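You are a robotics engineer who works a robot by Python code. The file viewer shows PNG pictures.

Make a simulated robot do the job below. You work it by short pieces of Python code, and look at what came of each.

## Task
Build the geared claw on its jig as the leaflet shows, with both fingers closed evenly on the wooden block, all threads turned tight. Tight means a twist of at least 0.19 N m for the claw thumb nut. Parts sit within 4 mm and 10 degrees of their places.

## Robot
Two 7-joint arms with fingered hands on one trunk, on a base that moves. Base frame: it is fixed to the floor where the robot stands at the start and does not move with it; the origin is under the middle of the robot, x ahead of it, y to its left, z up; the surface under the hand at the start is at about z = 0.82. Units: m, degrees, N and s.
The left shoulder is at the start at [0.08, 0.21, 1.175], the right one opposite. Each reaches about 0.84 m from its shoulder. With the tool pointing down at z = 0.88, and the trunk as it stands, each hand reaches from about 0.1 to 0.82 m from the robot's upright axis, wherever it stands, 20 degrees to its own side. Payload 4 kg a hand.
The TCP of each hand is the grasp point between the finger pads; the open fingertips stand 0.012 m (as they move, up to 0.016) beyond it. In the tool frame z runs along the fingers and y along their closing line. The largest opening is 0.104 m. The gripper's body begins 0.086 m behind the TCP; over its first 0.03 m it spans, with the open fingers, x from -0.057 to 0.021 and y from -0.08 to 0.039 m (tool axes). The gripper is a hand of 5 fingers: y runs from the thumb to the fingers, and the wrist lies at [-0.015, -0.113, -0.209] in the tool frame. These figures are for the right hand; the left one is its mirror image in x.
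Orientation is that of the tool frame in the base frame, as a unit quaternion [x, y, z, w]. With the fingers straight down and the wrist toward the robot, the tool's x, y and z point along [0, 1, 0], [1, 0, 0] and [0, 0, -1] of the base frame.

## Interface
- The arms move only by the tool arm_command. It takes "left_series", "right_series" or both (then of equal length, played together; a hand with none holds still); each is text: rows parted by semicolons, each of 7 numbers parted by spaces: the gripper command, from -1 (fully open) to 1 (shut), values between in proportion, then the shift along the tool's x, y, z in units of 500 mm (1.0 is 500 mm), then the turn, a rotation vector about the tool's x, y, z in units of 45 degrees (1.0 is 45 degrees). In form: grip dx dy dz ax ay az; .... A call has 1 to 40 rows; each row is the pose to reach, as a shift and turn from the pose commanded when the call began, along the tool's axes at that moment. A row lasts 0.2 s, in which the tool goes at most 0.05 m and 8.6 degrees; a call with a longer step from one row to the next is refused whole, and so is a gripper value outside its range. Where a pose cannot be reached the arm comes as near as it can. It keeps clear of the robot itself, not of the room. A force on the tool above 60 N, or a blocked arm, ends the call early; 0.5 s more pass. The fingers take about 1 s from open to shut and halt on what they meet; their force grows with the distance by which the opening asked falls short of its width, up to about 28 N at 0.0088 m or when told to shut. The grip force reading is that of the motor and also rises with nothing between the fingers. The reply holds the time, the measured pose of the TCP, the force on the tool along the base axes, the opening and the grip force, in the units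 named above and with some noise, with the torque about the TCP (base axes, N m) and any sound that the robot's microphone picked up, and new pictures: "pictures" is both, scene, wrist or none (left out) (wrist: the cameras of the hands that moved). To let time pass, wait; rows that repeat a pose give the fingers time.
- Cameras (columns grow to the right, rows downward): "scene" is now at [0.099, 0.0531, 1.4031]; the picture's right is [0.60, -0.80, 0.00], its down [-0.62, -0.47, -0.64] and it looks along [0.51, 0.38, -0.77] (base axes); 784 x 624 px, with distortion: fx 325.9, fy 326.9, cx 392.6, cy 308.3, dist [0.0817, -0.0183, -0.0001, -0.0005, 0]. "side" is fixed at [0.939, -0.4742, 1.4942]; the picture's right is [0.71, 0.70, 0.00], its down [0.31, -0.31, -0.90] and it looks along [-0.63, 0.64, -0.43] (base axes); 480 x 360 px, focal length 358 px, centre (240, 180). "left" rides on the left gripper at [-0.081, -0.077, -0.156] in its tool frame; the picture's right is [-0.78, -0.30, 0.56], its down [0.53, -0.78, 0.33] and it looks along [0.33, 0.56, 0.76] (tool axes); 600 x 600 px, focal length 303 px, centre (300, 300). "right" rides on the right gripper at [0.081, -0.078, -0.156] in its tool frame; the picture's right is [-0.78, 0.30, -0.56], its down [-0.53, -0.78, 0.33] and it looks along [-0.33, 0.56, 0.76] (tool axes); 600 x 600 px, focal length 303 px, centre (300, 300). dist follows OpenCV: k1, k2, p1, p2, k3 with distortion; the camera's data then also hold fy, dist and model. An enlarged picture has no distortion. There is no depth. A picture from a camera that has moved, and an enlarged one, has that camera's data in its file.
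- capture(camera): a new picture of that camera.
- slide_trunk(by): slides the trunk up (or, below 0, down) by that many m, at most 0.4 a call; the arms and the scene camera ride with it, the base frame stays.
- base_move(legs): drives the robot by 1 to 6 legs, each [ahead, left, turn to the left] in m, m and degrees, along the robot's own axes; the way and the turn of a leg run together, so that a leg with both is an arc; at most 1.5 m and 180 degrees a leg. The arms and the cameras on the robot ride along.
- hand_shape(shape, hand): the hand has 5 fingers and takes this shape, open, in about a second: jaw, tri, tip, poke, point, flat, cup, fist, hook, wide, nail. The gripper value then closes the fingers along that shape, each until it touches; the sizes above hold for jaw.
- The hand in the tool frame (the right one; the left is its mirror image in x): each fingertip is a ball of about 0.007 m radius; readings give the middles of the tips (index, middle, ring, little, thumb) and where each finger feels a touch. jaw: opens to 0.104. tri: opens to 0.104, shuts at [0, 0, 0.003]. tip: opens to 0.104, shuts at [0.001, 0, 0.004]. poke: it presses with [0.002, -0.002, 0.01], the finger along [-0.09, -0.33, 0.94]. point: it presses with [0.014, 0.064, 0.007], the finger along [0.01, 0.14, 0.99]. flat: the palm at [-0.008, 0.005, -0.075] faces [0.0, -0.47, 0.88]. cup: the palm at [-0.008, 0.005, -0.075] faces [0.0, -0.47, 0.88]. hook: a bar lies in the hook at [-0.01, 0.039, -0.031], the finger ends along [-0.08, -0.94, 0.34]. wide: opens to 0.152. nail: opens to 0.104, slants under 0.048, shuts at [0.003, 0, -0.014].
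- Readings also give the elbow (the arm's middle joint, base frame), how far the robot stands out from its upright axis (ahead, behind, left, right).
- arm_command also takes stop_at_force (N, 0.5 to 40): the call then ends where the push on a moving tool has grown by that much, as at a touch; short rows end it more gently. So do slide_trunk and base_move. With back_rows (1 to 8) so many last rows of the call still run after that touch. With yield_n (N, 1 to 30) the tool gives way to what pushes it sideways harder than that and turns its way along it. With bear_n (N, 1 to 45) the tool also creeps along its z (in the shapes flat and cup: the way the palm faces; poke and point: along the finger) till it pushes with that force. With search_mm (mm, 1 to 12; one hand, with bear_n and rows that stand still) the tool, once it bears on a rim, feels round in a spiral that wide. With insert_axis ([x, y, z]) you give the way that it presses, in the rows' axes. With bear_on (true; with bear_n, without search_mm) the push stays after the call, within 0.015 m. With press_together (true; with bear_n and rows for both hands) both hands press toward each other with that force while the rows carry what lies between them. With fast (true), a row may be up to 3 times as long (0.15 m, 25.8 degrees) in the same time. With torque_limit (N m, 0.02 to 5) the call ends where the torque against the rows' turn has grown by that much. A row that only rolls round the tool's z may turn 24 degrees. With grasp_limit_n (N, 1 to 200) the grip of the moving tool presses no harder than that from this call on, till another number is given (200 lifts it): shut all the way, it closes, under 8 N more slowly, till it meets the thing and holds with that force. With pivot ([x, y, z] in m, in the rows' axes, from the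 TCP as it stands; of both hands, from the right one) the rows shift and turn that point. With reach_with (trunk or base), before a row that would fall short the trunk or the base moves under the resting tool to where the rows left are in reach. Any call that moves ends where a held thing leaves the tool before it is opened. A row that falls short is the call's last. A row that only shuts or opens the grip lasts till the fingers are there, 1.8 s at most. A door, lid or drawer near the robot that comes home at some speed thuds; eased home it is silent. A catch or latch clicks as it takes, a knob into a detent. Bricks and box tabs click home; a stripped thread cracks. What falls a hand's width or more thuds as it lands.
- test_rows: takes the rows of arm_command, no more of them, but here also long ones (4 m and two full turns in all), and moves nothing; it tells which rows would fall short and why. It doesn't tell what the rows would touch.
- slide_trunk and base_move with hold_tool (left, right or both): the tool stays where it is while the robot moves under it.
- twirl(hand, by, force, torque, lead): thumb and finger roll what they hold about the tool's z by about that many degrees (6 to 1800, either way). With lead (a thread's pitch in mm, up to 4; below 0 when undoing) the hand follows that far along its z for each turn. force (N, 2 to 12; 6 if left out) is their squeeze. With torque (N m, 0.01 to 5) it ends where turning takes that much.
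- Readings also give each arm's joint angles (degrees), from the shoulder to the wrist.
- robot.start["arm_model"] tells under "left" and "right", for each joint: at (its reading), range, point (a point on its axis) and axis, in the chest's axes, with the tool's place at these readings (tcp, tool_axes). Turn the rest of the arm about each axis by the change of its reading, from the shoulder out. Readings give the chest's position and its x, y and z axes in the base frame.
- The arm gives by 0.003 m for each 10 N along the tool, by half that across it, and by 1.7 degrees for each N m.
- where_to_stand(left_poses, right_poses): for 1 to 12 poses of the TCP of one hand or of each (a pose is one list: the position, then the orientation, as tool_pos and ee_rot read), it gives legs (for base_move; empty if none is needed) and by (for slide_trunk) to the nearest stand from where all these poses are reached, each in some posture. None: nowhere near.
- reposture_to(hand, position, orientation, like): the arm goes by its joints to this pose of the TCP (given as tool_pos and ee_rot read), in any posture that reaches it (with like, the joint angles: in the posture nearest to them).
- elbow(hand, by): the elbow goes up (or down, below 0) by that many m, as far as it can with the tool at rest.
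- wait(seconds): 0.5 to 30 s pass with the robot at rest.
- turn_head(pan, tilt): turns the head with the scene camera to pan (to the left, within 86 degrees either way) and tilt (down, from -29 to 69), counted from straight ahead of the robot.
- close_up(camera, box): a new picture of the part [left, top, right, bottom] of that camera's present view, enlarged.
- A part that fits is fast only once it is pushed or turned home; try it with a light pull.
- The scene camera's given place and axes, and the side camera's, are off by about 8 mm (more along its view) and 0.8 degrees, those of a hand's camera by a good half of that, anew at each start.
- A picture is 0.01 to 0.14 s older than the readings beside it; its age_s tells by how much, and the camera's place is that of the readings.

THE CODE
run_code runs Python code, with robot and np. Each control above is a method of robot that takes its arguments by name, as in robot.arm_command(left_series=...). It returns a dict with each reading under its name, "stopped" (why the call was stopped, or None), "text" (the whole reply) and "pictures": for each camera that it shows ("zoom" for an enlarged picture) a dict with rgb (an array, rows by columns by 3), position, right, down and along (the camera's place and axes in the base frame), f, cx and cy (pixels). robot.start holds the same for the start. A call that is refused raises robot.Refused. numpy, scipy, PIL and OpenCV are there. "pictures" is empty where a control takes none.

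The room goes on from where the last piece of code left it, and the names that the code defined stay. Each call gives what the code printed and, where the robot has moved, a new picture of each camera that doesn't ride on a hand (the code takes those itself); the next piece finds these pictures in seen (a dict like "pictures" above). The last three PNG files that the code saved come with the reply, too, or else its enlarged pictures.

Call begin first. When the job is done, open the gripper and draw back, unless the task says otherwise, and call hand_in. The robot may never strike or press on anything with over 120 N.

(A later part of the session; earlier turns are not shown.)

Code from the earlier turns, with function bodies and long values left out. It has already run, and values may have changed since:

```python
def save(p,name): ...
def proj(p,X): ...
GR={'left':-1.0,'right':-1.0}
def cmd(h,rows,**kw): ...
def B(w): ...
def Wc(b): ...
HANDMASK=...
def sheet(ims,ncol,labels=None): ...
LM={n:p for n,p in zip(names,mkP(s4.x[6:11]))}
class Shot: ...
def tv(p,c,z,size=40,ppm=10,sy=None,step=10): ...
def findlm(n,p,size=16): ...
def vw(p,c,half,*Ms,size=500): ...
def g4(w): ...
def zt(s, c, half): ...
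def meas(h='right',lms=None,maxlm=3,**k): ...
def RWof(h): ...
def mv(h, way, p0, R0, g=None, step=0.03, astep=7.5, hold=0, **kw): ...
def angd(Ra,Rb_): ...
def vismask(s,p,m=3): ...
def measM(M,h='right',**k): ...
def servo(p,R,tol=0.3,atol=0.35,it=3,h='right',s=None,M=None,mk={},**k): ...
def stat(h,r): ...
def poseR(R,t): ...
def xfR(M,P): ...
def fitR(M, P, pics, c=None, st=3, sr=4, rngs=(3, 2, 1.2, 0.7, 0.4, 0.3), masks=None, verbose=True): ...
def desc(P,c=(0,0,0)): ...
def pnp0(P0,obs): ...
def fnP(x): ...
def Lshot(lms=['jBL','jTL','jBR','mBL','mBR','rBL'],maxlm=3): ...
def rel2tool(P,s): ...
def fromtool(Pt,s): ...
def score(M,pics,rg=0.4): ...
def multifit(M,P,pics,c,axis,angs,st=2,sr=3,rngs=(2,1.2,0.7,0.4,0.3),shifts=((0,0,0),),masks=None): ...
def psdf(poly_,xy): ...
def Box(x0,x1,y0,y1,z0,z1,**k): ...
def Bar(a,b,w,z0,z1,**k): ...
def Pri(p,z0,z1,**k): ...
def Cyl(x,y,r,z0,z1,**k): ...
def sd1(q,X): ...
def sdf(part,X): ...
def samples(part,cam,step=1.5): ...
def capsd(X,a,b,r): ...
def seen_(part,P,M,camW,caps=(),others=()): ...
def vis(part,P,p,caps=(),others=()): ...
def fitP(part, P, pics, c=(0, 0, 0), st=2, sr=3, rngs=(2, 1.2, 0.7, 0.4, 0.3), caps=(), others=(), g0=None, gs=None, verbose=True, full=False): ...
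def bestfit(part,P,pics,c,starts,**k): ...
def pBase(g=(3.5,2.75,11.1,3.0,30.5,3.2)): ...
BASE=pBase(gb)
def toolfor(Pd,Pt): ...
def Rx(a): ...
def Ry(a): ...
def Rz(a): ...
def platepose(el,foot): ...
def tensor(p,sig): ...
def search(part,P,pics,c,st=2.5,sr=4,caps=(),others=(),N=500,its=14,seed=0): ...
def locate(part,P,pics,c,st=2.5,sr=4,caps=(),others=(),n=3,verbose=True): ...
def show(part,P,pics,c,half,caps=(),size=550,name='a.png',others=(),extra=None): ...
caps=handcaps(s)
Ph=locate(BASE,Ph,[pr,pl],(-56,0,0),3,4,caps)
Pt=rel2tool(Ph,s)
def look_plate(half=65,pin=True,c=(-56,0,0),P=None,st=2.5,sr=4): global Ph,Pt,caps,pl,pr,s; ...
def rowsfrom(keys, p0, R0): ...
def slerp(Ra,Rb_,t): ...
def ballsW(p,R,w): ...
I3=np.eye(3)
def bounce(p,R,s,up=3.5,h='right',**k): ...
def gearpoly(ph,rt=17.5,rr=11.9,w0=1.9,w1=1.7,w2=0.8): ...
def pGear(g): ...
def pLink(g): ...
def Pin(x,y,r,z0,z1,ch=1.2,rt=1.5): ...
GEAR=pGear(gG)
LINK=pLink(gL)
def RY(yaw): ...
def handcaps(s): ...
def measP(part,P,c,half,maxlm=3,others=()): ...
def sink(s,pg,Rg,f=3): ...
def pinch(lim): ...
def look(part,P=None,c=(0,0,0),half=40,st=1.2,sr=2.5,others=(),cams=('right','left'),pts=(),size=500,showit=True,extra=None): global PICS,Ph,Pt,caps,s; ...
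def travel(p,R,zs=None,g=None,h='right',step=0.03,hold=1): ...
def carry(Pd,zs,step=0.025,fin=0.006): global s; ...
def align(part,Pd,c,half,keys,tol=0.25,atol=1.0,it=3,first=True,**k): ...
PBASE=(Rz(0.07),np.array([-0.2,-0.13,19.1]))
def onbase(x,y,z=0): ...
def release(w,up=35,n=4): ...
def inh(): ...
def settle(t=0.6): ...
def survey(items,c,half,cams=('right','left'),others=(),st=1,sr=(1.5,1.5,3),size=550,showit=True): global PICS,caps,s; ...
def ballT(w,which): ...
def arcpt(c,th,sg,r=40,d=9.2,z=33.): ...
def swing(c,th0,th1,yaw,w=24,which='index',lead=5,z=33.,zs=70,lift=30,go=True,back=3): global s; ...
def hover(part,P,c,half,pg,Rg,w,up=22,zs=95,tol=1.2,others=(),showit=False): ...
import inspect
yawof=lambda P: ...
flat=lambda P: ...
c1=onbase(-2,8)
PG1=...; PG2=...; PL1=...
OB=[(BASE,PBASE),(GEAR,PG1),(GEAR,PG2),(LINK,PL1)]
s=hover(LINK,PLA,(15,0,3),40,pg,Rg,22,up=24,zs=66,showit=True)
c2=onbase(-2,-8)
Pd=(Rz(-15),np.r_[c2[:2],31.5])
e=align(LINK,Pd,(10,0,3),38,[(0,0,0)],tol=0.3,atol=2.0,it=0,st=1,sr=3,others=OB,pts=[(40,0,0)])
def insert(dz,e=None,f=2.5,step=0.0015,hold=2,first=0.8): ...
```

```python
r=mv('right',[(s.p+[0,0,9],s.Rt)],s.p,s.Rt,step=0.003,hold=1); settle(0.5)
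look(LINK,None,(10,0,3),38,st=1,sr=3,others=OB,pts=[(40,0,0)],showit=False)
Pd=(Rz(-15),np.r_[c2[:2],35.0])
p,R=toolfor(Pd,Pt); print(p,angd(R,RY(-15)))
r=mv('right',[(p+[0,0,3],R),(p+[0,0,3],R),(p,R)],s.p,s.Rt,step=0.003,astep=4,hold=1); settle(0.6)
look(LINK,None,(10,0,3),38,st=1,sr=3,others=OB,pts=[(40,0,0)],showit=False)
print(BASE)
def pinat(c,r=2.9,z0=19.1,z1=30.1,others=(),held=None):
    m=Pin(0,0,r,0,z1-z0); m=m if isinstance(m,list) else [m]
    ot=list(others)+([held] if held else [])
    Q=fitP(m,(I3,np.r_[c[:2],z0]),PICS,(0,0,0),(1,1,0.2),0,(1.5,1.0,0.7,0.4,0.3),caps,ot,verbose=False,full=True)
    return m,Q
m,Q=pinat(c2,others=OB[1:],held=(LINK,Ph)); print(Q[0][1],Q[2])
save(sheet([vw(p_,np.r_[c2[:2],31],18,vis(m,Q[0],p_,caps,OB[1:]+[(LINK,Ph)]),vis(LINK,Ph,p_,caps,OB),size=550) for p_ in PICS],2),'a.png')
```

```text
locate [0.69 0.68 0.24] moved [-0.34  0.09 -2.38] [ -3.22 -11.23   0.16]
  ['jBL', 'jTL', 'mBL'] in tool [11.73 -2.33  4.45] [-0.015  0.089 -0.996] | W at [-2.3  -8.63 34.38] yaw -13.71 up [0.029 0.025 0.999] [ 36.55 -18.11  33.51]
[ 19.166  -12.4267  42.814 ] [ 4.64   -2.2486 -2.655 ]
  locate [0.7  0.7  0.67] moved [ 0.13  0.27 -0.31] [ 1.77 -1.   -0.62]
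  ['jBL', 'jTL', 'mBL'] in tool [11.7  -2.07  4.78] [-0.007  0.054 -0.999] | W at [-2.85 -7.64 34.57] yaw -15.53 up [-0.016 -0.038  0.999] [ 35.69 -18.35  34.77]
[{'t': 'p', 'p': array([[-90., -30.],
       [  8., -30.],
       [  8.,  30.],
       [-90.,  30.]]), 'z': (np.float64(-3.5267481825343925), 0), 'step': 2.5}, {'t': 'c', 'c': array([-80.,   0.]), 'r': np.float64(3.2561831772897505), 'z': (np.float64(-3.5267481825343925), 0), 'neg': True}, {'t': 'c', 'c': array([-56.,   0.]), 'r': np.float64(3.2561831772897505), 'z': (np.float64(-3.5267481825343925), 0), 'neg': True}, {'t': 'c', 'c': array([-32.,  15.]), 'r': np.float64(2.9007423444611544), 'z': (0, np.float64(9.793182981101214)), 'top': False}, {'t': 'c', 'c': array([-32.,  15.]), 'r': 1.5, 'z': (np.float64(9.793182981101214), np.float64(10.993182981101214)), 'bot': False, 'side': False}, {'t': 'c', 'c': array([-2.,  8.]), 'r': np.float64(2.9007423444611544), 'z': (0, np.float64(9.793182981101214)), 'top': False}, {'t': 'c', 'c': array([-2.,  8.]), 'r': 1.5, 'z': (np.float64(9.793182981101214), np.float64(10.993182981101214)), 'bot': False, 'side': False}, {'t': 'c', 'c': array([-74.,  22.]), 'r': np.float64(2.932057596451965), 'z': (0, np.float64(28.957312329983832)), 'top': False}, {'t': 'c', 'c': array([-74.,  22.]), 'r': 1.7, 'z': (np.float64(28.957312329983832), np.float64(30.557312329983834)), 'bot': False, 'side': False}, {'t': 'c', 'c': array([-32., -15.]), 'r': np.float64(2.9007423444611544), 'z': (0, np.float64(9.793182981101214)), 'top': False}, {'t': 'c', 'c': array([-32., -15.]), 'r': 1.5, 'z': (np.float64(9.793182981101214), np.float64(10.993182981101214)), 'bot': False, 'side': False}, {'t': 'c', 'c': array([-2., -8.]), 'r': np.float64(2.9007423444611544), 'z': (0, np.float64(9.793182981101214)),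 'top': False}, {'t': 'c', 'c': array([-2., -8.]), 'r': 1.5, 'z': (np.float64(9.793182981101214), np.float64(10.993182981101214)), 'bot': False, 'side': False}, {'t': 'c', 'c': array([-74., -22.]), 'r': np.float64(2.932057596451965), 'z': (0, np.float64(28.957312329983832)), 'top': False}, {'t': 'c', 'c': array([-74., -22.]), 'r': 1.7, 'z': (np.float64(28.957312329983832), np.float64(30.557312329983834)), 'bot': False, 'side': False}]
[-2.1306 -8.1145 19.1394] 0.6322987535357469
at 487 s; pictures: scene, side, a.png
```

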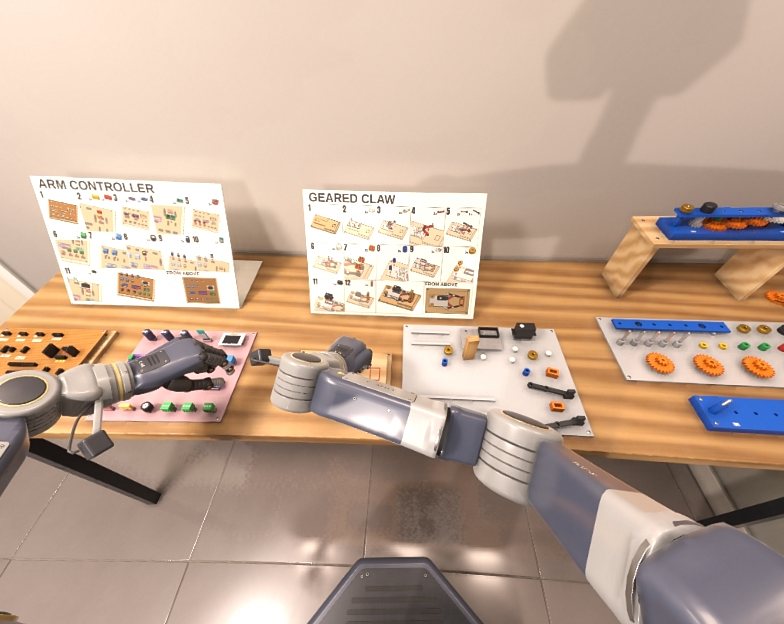

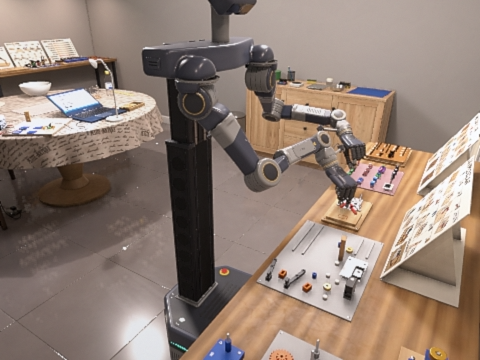

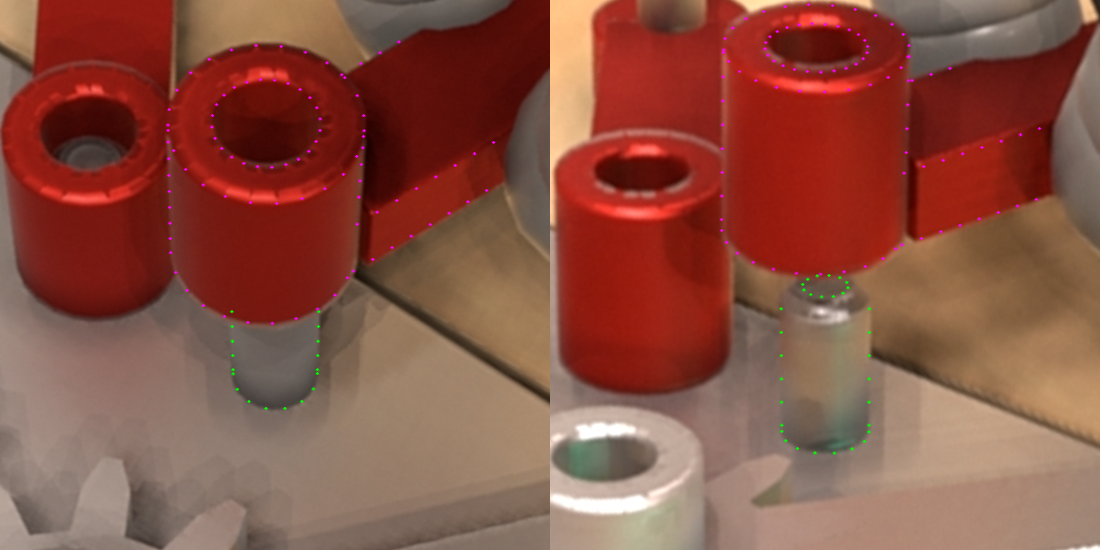

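```python
def wiggle(p,R,rad=0.7,turns=1,n=6,dz=0,f=4,hold=2,h='right'):
    # go to p (W) from the measured pose, circle round it, and end at p-dz
    p=np.array(p,float); keys=[]; g=GR[h]
    d=p-s.p; m=max(1,int(np.ceil(abs(d[2])/1.5)))
    keys+=[(s.p+[d[0],d[1],min(0.0,d[2])*0.2],R,g)]*2
    keys+=[(s.p+[d[0],d[1],d[2]*k/m],R,g) for k in range(1,m+1)]
    N=int(n*turns)
    for k in range(N+1):
        a=2*np.pi*k/n; keys.append((p+[rad*np.cos(a),rad*np.sin(a),-dz*k/N],R,g))
    keys+=[(p+[0,0,-dz],R,g)]*(1+hold)
    r=cmd(h,rowsfrom(keys,s.p,s.Rt),stop_at_force=f); stat(h,r); return r
Pd=(Rz(-15),np.r_[c2[:2],33.0])
p,R=toolfor(Pd,Pt); bounce(p,R,s,up=3); settle(0.5)
look(LINK,None,(10,0,3),38,st=1,sr=3,others=OB,pts=[(40,0,0)],showit=False)
p,R=toolfor((Ph[0],np.r_[c2[:2],28.0]),Pt)
wiggle(p,s.Rt,0.7,1.5,dz=0.5); settle(0.5)
look(LINK,None,(10,0,3),38,st=1.5,sr=8,others=OB,pts=[(40,0,0)]); print(s.p)
```

```text
locate [0.68 0.68 0.68] moved [ 0.15 -0.04 -0.07] [-1.08  0.26  0.19]
  ['jBL', 'jTL', 'mBL'] in tool [11.54 -2.07  4.86] [-0.006  0.073 -0.997] | W at [-2.15 -8.1  33.57] yaw -14.83 up [0.004 0.019 1.   ] [ 36.51 -18.34  33.59]
  F [-0.5  0.1 -0.3] T [ 0.03 -0.01  0.05] open 0.0018 gf 8.0 touch [(0, [0.7, 3.7, 5.3]), (4, [-0.3, -6.1, 3.1])] z [ 18.8 -11.5  36.4] 
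  locate [0.72 0.71 0.71] moved [ 0.09 -0.01  0.14] [ 0.23 -0.21 -0.4 ]
  ['jBL', 'jTL', 'mBL'] in tool [11.45 -2.05  4.72] [-0.004  0.068 -0.998] | W at [-2.23 -8.42 27.82] yaw -15.24 up [0.001 0.014 1.   ] [ 36.36 -18.93  27.94]
[ 18.8485 -12.6459  35.7554]
at 493 s; pictures: scene, side, a.png
```

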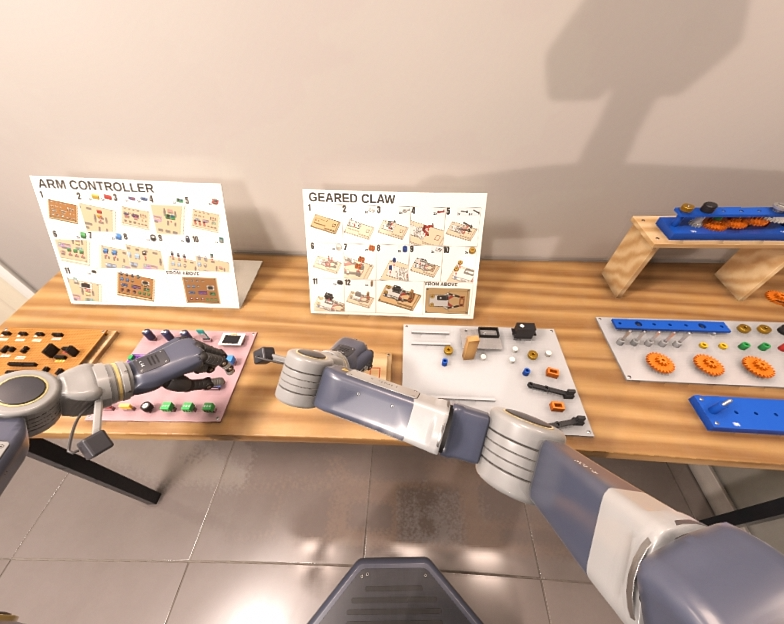

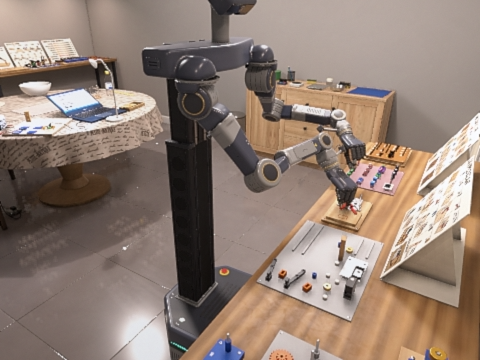

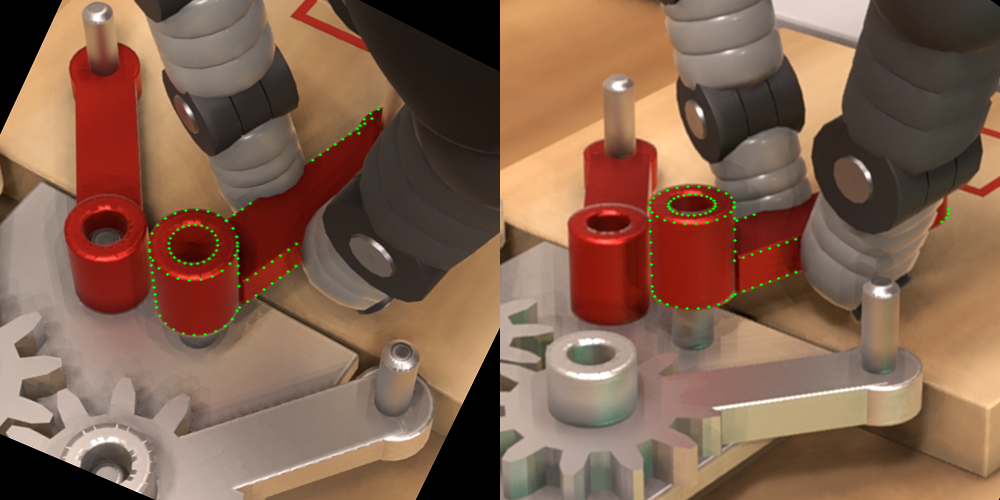

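```python
insert(2.9,np.array([[0,-0.25,0]]),f=2.5); settle(0.5)
look(LINK,None,(10,0,3),38,st=1.5,sr=8,others=OB,pts=[(40,0,0)],showit=False); print(s.p)
assert Ph[1][2]<26.5
release(15,up=32); settle(0.5)
PL2,=survey([(LINK,(Rz(-15),np.r_[c2[:2],20.5]),(10,0,3))],(12,-10,25),45,others=OB,st=2.5,sr=5)
```

```text
STOPPED: stopped in row 6 (right hand): the force on the tool changed by as much as was asked; the commanded pose now lies on the row's line, as far along as the tool got
  F [-0.3  0.1  0.7] T [-0.03 -0.    0.02] open 0.0018 gf 8.3 touch [(0, [0.7, 2.9, 5.0]), (4, [0.3, -5.9, 3.5])] z [ 19.1 -11.5  33. ] stopped in row 6 (right hand): the force on the tool changed by as much as was asked; the commanded pose now lies on the row's line, as far along as the tool got
  locate [0.7  0.67 0.66] moved [-0.12 -0.19  0.1 ] [0.21 0.01 0.64]
  ['jTL', 'mBL'] in tool [11.51 -2.26  4.61] [-0.005  0.065 -0.998] | W at [-1.6  -8.16 25.37] yaw -14.60 up [0.001 0.011 1.   ] [ 37.11 -18.24  25.45]
[ 19.6393 -12.0947  33.1998]
  F [-0.   0.2  0.4] T [ 0.01 -0.01  0.03] open 0.0179 gf 0.1 touch [(4, [3.4, -22.2, 12.0])] z [ 19.1 -11.5  33.2] 
  locate [0.73 0.73 0.72] moved [ 0.01 -0.17 -0.86] [-0.51 -0.16  0.17]
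    at [-2.18 -8.36 19.59] yaw -14.83 up [-0.003  0.009  1.   ]
at 500 s; pictures: scene, side, a.png
```

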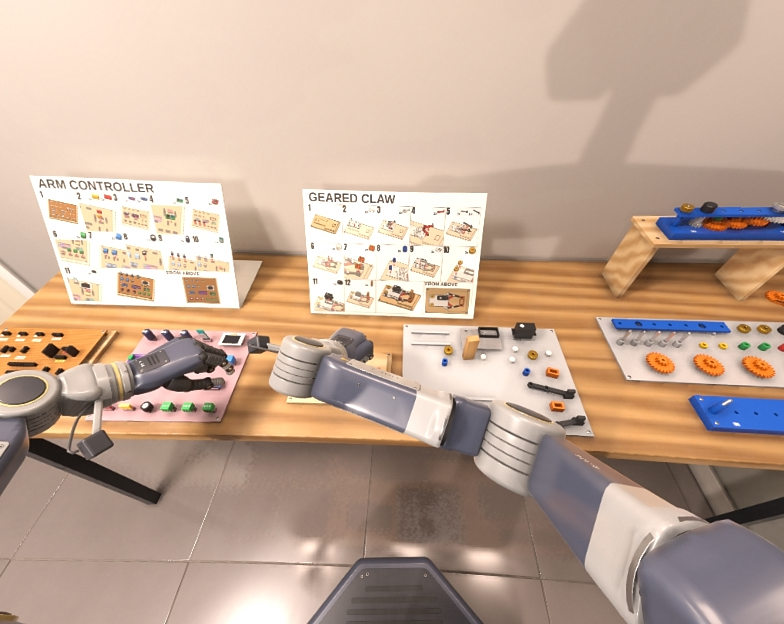

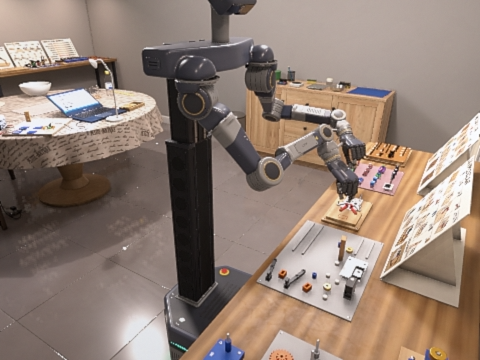

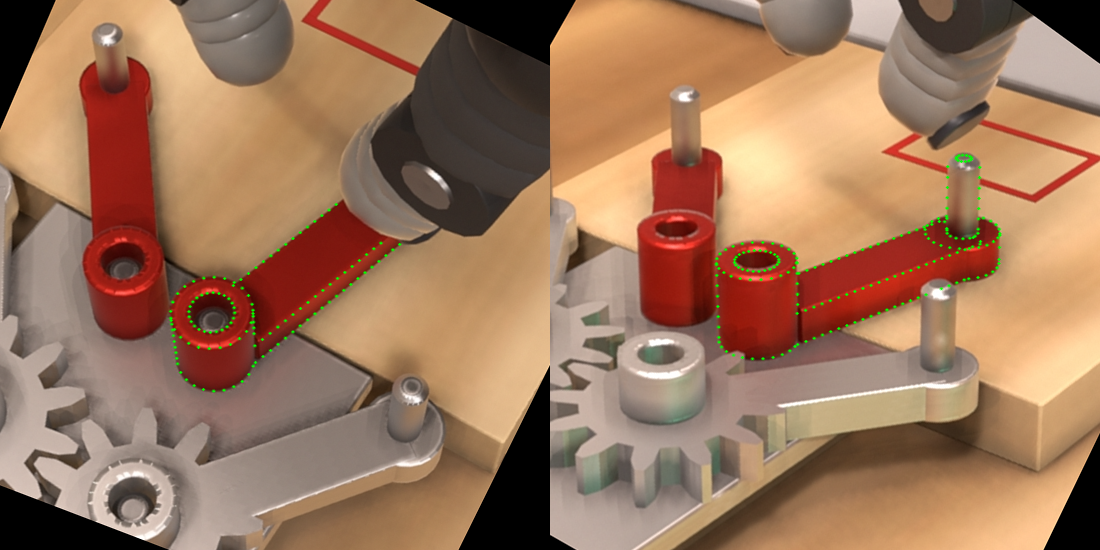

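```python
swing(c2[:2],-15,-36.2,-8,w=24,which='index',zs=66); settle(0.5)
PL1,PL2,PG1,PG2=survey([(LINK,PL1,(10,0,3)),(LINK,(Rz(-36.8),np.r_[c2[:2],19.6]),(10,0,3)),(GEAR,PG1,(10,0,3)),(GEAR,PG2,(10,0,3))],(-5,-3,25),62,others=[(BASE,PBASE)],st=1,sr=(1,1,4))
pinof=lambda P:(P[0]@np.array([40,0,0.])+P[1])
def pins():
    for a,b in((PG1,PL1),(PG2,PL2)):
        d=pinof(b)-pinof(a); print(pinof(a).round(2),pinof(b).round(2),'dist %.2f dir %.2f'%(np.linalg.norm(d[:2]),np.degrees(np.arctan2(d[1],d[0]))))
pins()
```

```text
right t=502 W [ 38.1 -25.4  48.4] yaw -7.8 z [-0.002 -0.001 -1.   ] F [-0.5 -0.5 -0.2] T [-0.02 -0.03 -0.01] open 0.0232 gf 0.0 | stop: None
  F [ 0.  -0.2  0.4] T [ 0.01 -0.01  0.  ] open 0.0232 gf 0.0 touch [] z [ 34.6 -42.9  39.1] 
  locate [0.61 0.61 0.61] moved [-0.02 -0.32 -0.03] [-0.02 -0.06  0.34]
    at [-1.81  7.71 19.45] yaw 38.48 up [-0.001 -0.004  1.   ]
  locate [0.71 0.71 0.71] moved [ 0.44 -0.41  0.01] [ 0.26 -0.31 -0.76]
    at [-1.66 -8.42 19.6 ] yaw -37.56 up [-0.005 -0.004  1.   ]
  locate [0.67 0.67 0.67] moved [ 0.18 -0.12 -0.03] [-0.15  0.01 -0.18]
    at [-31.81  14.82  19.63] yaw 36.63 up [-0.002  0.004  1.   ]
  locate [0.64 0.64 0.64] moved [ 0.07 -0.14  0.01] [ 0.04 -0.08 -0.29]
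    at [-31.82 -15.35  19.65] yaw -37.10 up [-0.001  0.     1.   ]
[ 0.29 38.69 19.6 ] [29.5  32.6  19.61] dist 29.84 dir -11.77
[  0.08 -39.48  19.7 ] [ 30.05 -32.8   19.66] dist 30.70 dir 12.56
at 509 s; pictures: scene, side, a.png
```

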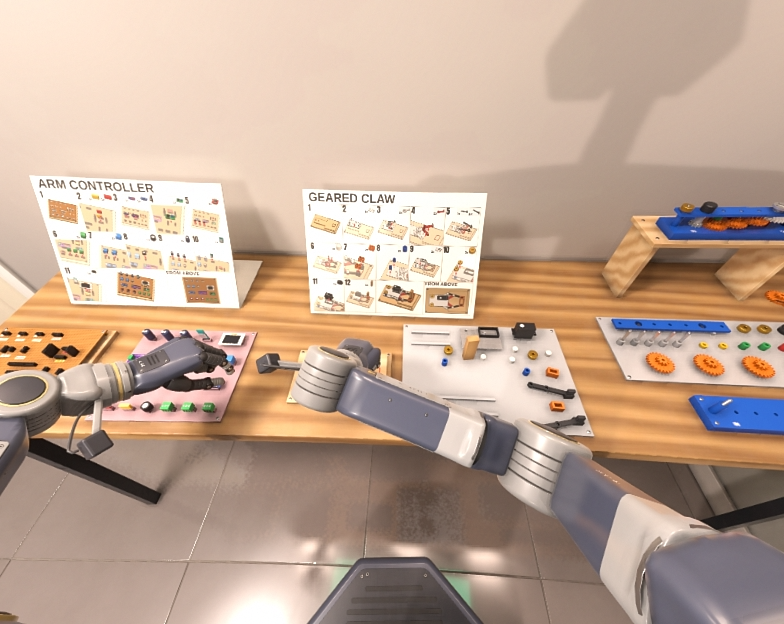

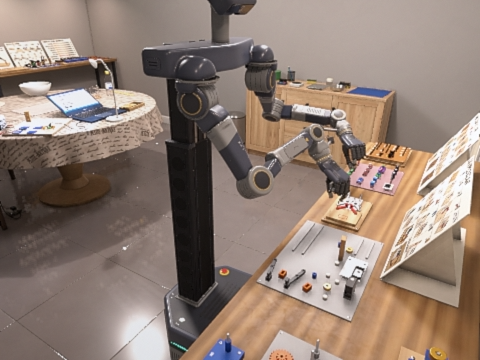

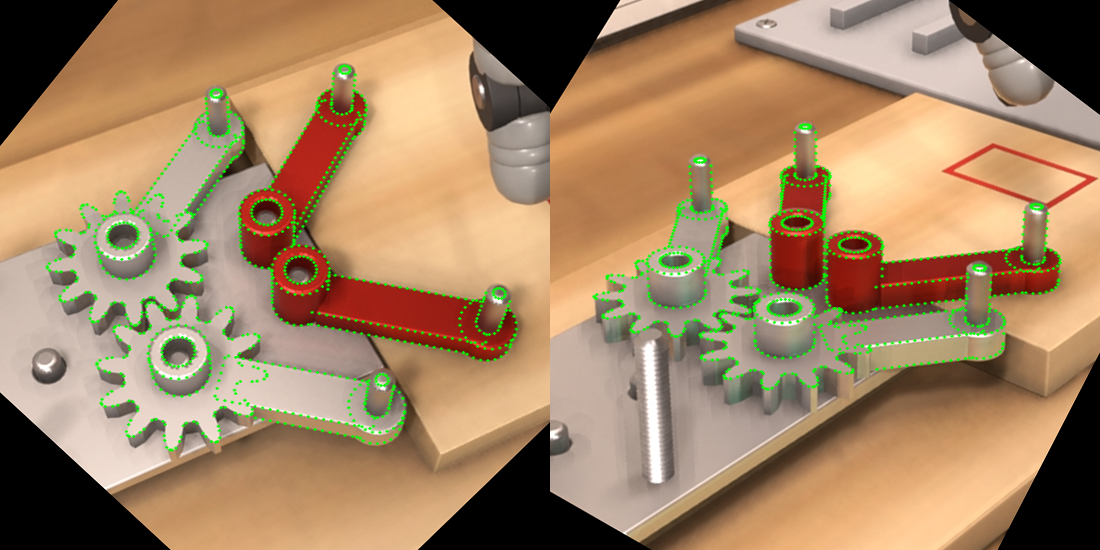

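```python
swing(c1[:2],38.6,38.0,20,w=24,which='index',zs=66); settle(0.5)
PL1,PL2,PG1,PG2=survey([(LINK,PL1,(10,0,3)),(LINK,PL2,(10,0,3)),(GEAR,PG1,(10,0,3)),(GEAR,PG2,(10,0,3))],(-5,3,25),62,others=[(BASE,PBASE)],st=1,sr=(1,1,3))
pins()
```

```text
right t=513 W [27.9 25.1 47.7] yaw 20.0 z [ 0.003  0.    -1.   ] F [-0.5 -0.5 -0.2] T [0.02 0.01 0.03] open 0.0232 gf 0.1 | stop: None
  F [ 0.1  0.1 -0.2] T [ 0.01 -0.03  0.01] open 0.0232 gf 0.1 touch [] z [31.2 22.  37.3] 
  locate [0.63 0.63 0.63] moved [ 0.11 -0.23  0.06] [-0.26 -0.21 -1.47]
    at [-1.85  7.67 19.51] yaw 37.01 up [-0.005  0.     1.   ]
  locate [0.72 0.72 0.72] moved [-0.04  0.01  0.01] [ 0.04 -0.06 -0.01]
    at [-1.69 -8.4  19.6 ] yaw -37.57 up [-0.006 -0.005  1.   ]
  locate [0.68 0.68 0.68] moved [-0.02 -0.    0.05] [ 0.09 -0.02 -0.02]
    at [-31.83  14.82  19.67] yaw 36.61 up [-0.002  0.002  1.   ]
  locate [0.64 0.64 0.64] moved [-0.03  0.01  0.02] [-0.02  0.01  0.09]
    at [-31.86 -15.35  19.67] yaw -37.01 up [-0.001  0.001  1.   ]
[ 0.28 38.68 19.68] [30.09 31.75 19.67] dist 30.61 dir -13.09
[  0.08 -39.43  19.72] [ 30.01 -32.79  19.68] dist 30.66 dir 12.50
at 519 s; pictures: scene, side, a.png
```

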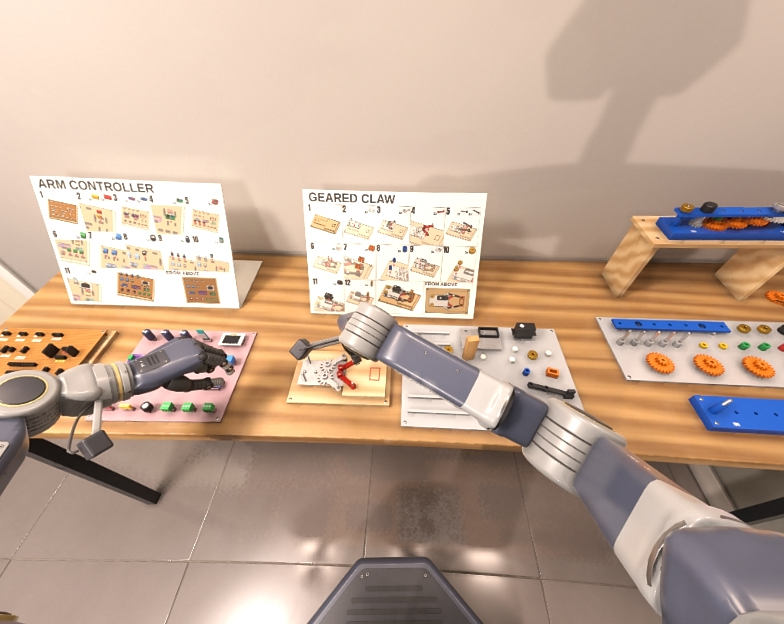

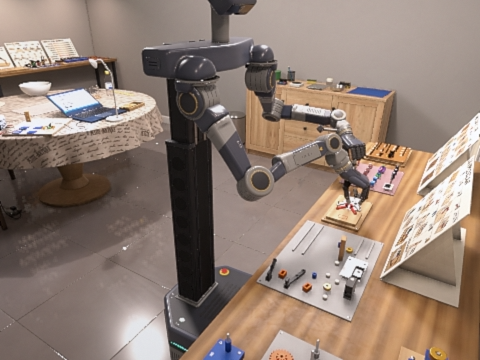

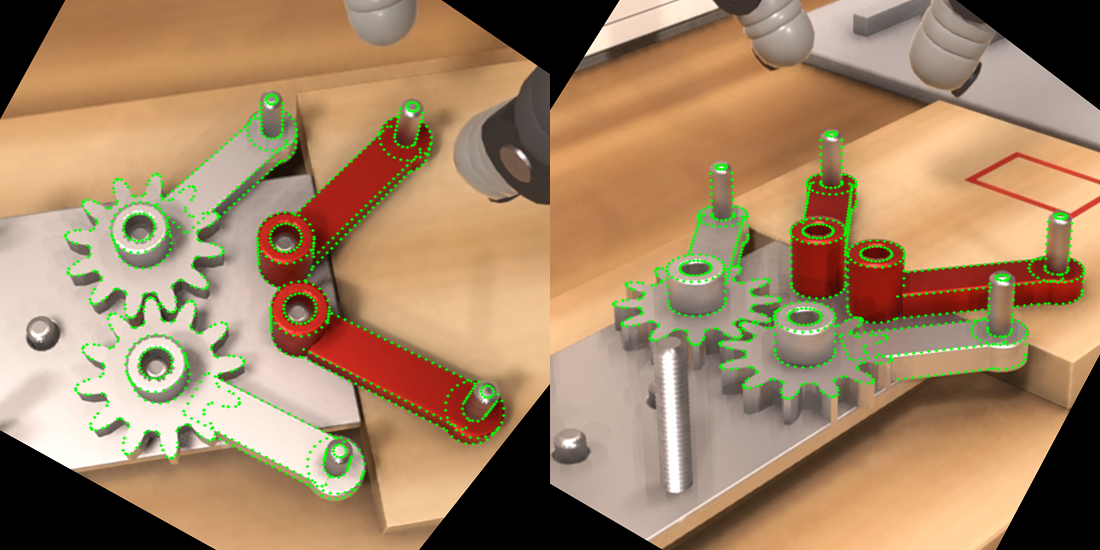

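```python
OB=[(BASE,PBASE),(GEAR,PG1),(GEAR,PG2),(LINK,PL1),(LINK,PL2)]
travel([470,-30,100],RY(0),zs=110,g=g4(70)); settle(0.6)
s=meas(); print([o[0] for o in s.ob],s.p)
save(s.raw,'a.png')
F1a=zt(s,(445,-15,12),60); F2a=zt(s,(445,-88,12),60)
save(sheet([vw(F1a,(445,-15,12),55,size=700),vw(F2a,(445,-88,12),55,size=700)],2),'b.png')
z=robot.close_up(camera='scene',box=[300,190,490,320])['pictures']['zoom']; save(z,'c.png')
```

```text
right t=524 W [469.3 -32.  100. ] yaw 0.1 z [-0.003 -0.002 -1.   ] F [-0.8  0.4  0. ] T [0.02 0.01 0.  ] open 0.0708 gf 0.1 | stop: None
['mTR'] [469.8902 -32.5341 100.2026]
at 525 s; pictures: scene, side, a.png, b.png, c.png
```

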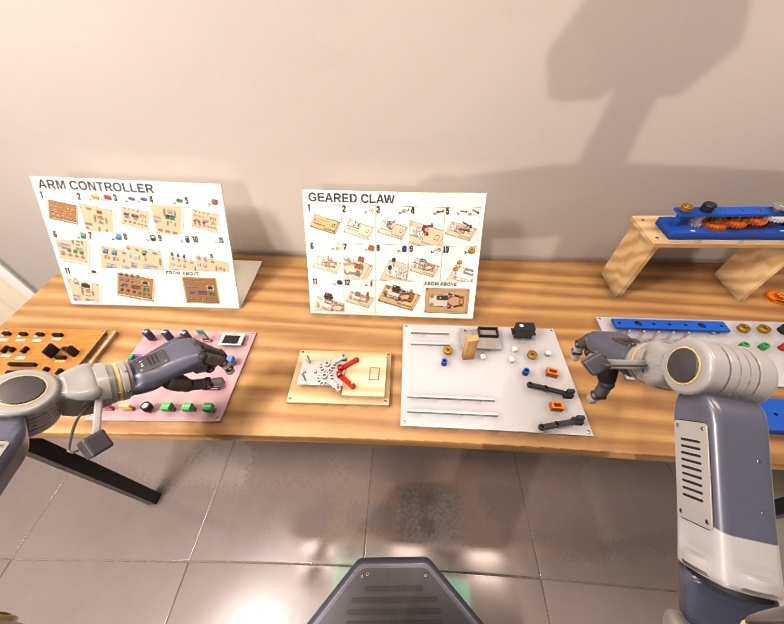

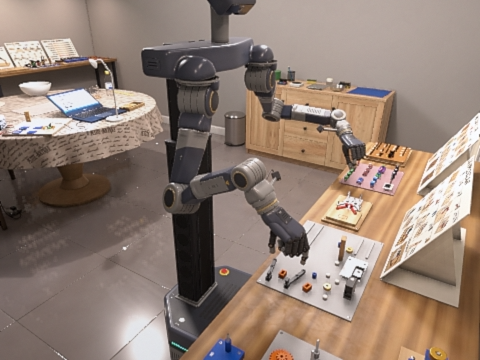

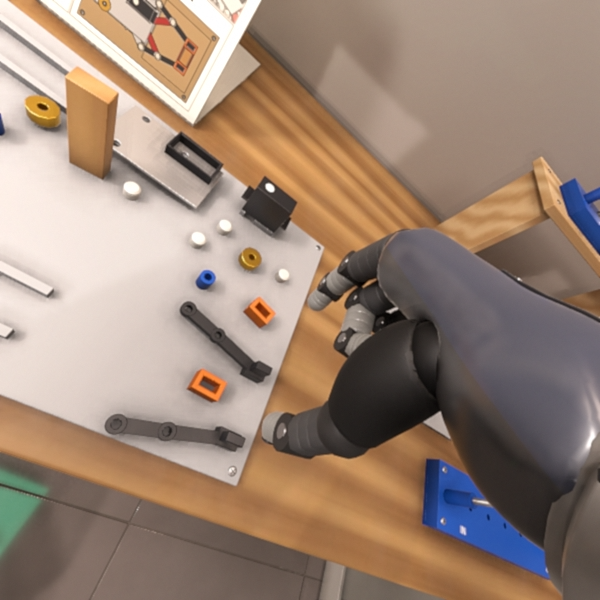

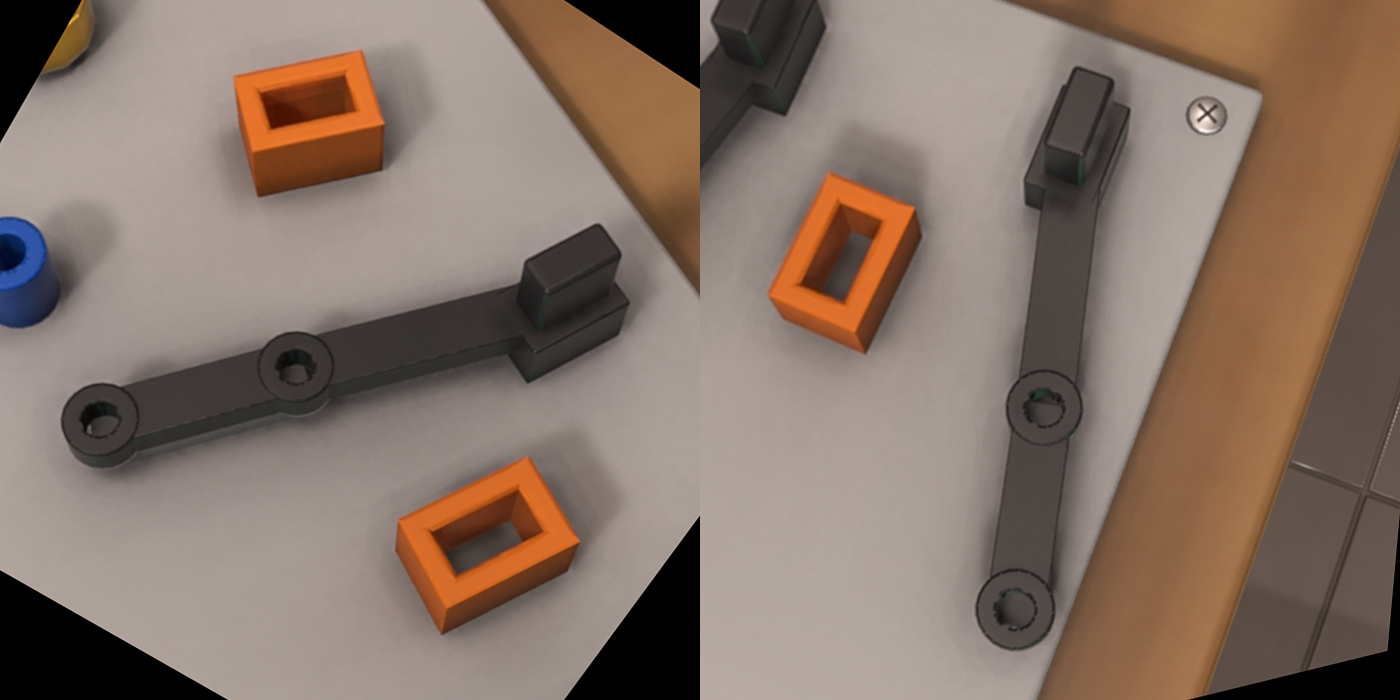

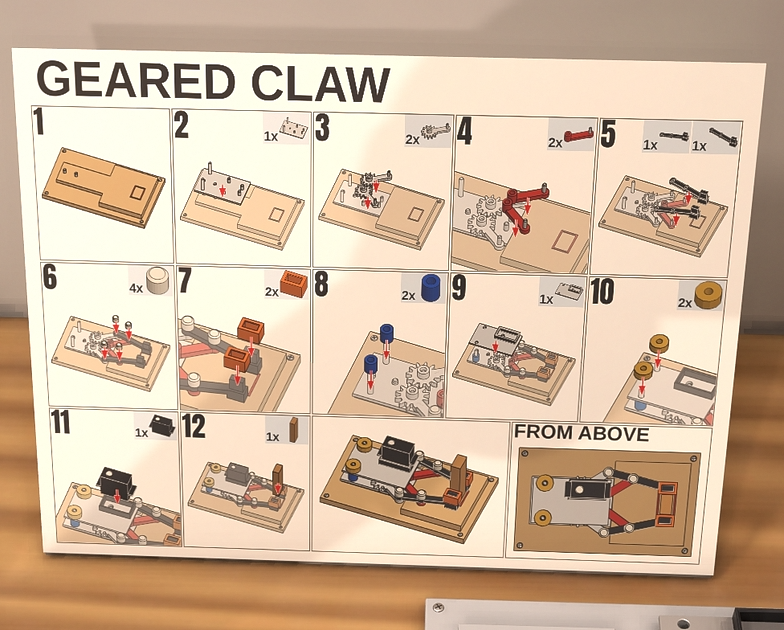

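```python
print(HANDMASK.reshape(-1,2).tolist())
sA=meas(lms=['mBR','mTR']); print(sA.ob, sA.sees(LM['mBR']), proj(sA.full,B(LM['mBR'])))
```

```text
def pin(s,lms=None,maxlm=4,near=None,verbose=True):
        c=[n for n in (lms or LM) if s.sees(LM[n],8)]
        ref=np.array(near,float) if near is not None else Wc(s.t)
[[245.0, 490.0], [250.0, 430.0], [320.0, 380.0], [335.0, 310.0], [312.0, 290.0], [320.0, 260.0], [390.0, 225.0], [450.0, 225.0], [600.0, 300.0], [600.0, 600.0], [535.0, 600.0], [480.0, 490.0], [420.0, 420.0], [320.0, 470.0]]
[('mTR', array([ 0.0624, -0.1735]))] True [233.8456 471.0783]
at 525 s; pictures: 2154_zoom.png, 2155_zoom.png
```

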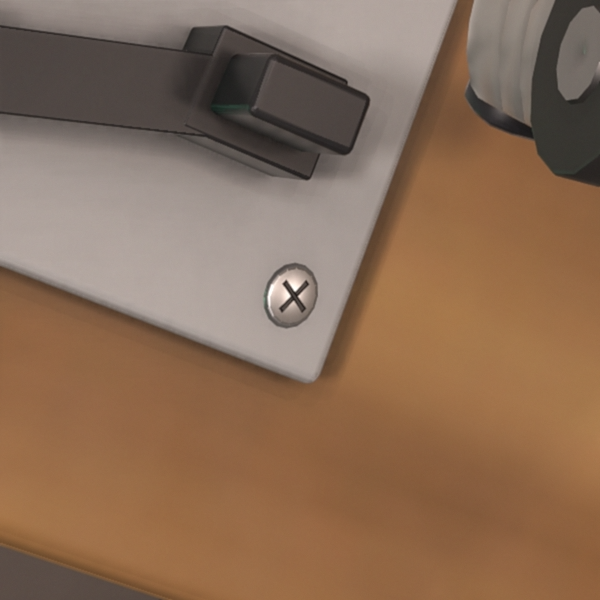

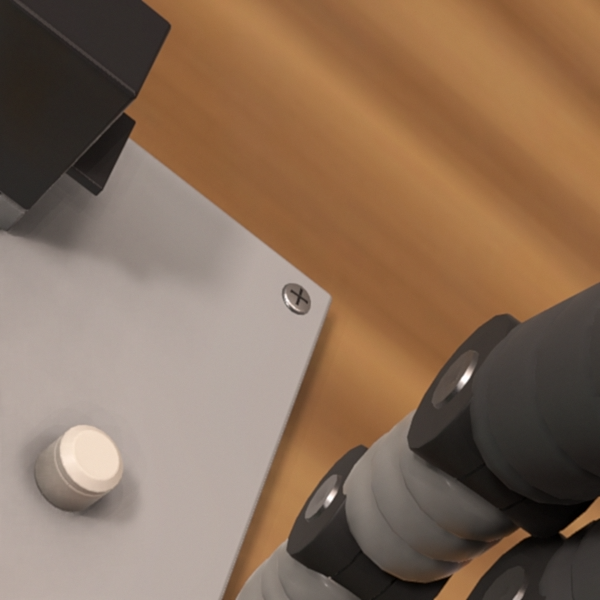

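```python
p=sA.T(0); print(findlm('mBR',p), findlm('mTR',sA.T(1)))
```

```text
(array([294.4003, 296.4225]), array([494.5029, -97.4023,   4.5336]), np.float32(0.75276715)) (array([299.5119, 296.5908]), array([494.9961, 146.9859,   4.5336]), np.float32(0.9315942))
at 525 s; pictures: none, as the robot has not moved
```

```python
import textwrap
src_=textwrap.dedent(inspect.getsource(Shot.pin)).replace('sc>0.76',"sc>(0.76 if n[0]=='r' else 0.68)")
exec(src_); Shot.pin=pin
sA=meas(); print([o[0] for o in sA.ob],sA.p,sA.res)
VA=[zt(sA,(445,-15,12),60),zt(sA,(445,-88,12),60),zt(sA,(430,60,12),65),zt(sA,(420,130,20),45)]
travel([440,15,100],RY(85),zs=100); settle(0.6)
sB=meas(); print([o[0] for o in sB.ob],sB.p,sB.res)
VB=[zt(sB,(445,-15,12),60),zt(sB,(445,-88,12),60)]
save(sB.raw,'a.png')
save(sheet([vw(VB[0],(445,-15,12),55,size=700),vw(VB[1],(445,-88,12),55,size=700)],2),'b.png')
```

```text
['mBR', 'mTR'] [470.3162 -32.1011  99.9914] 0.005241279675647801
right t=528 W [441.3  14.9 100. ] yaw 85.0 z [-0.005  0.005 -1.   ] F [-0.2 -0.3  0.3] T [-0.02 -0.04  0.02] open 0.0708 gf 0.0 | stop: None
['mBR', 'mTR', 'mBL'] [441.038   14.5755  99.9215] 0.006194625119786681
at 529 s; pictures: scene, side, a.png, b.png
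```

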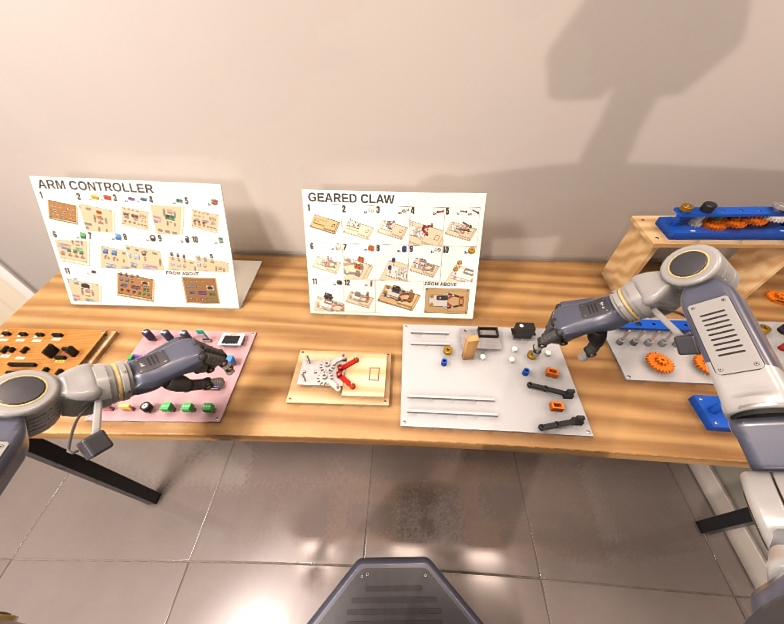

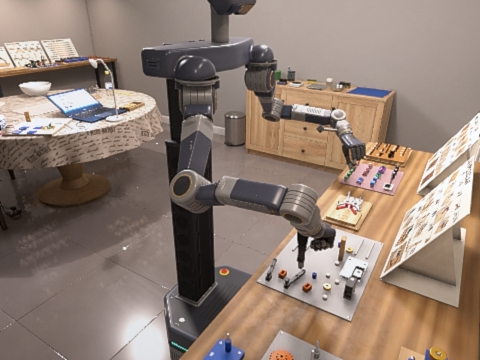

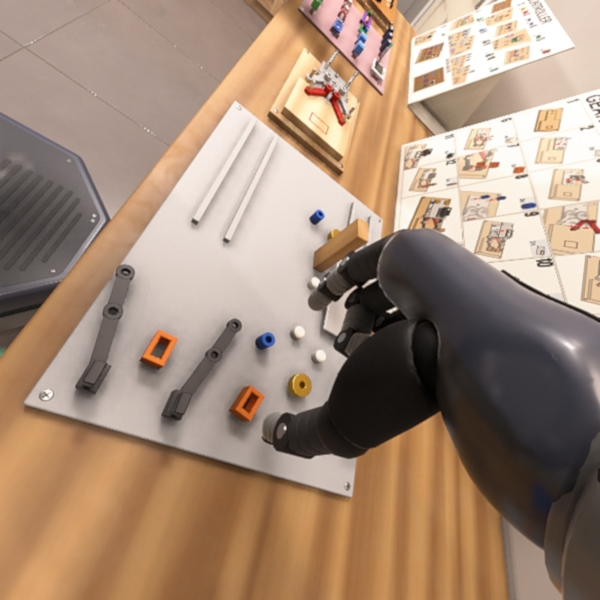

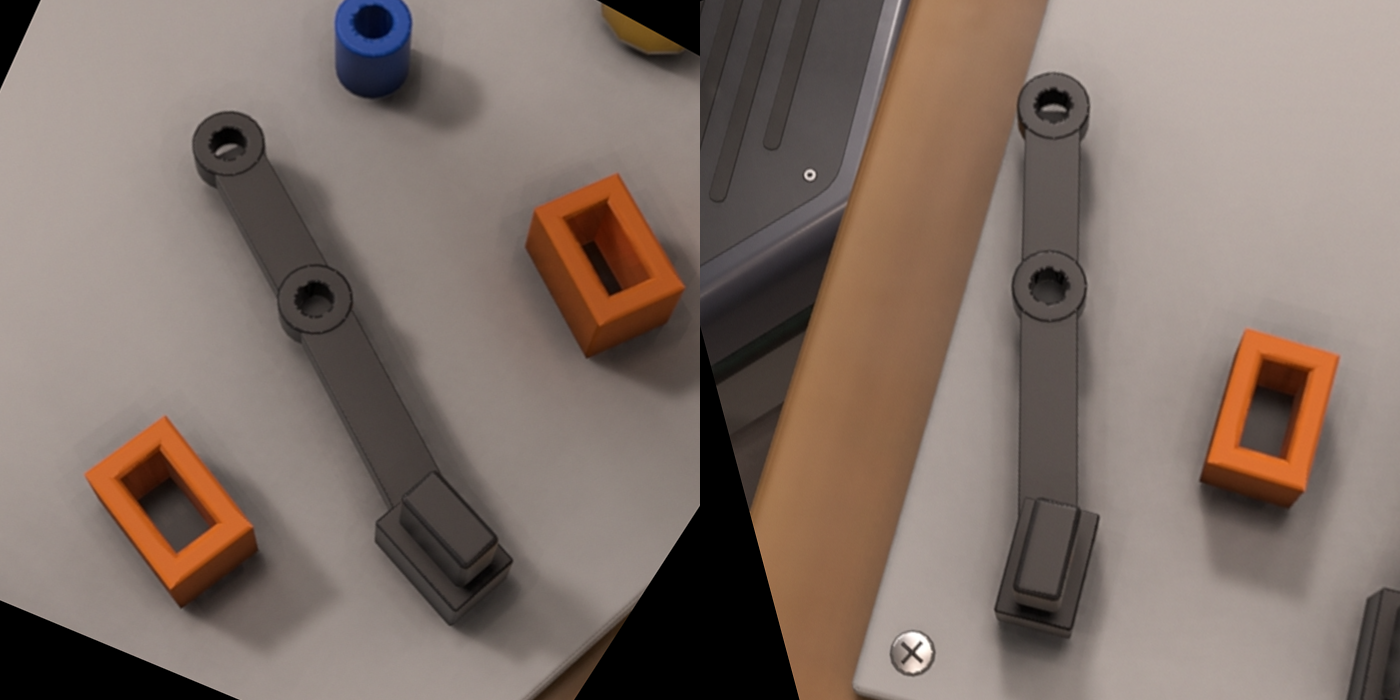

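```python
ims=[tv(VA[0],(445,-15),14,size=100,ppm=9,sy=44),tv(VB[0],(445,-15),14,size=100,ppm=9,sy=44),tv(VA[1],(445,-88),14,size=100,ppm=9,sy=44),tv(VB[1],(445,-88),14,size=100,ppm=9,sy=44)]
ims=[np.clip((i/255.)**0.6*255,0,255).astype(np.uint8) for i in ims]
save(sheet(ims,2),'a.png')
print(Wc(sA.t),Wc(sB.t))
```

```text
[ 392.1432 -108.0283  246.6347] [510.3085 -71.1979 245.6087]
at 529 s; pictures: a.png
```

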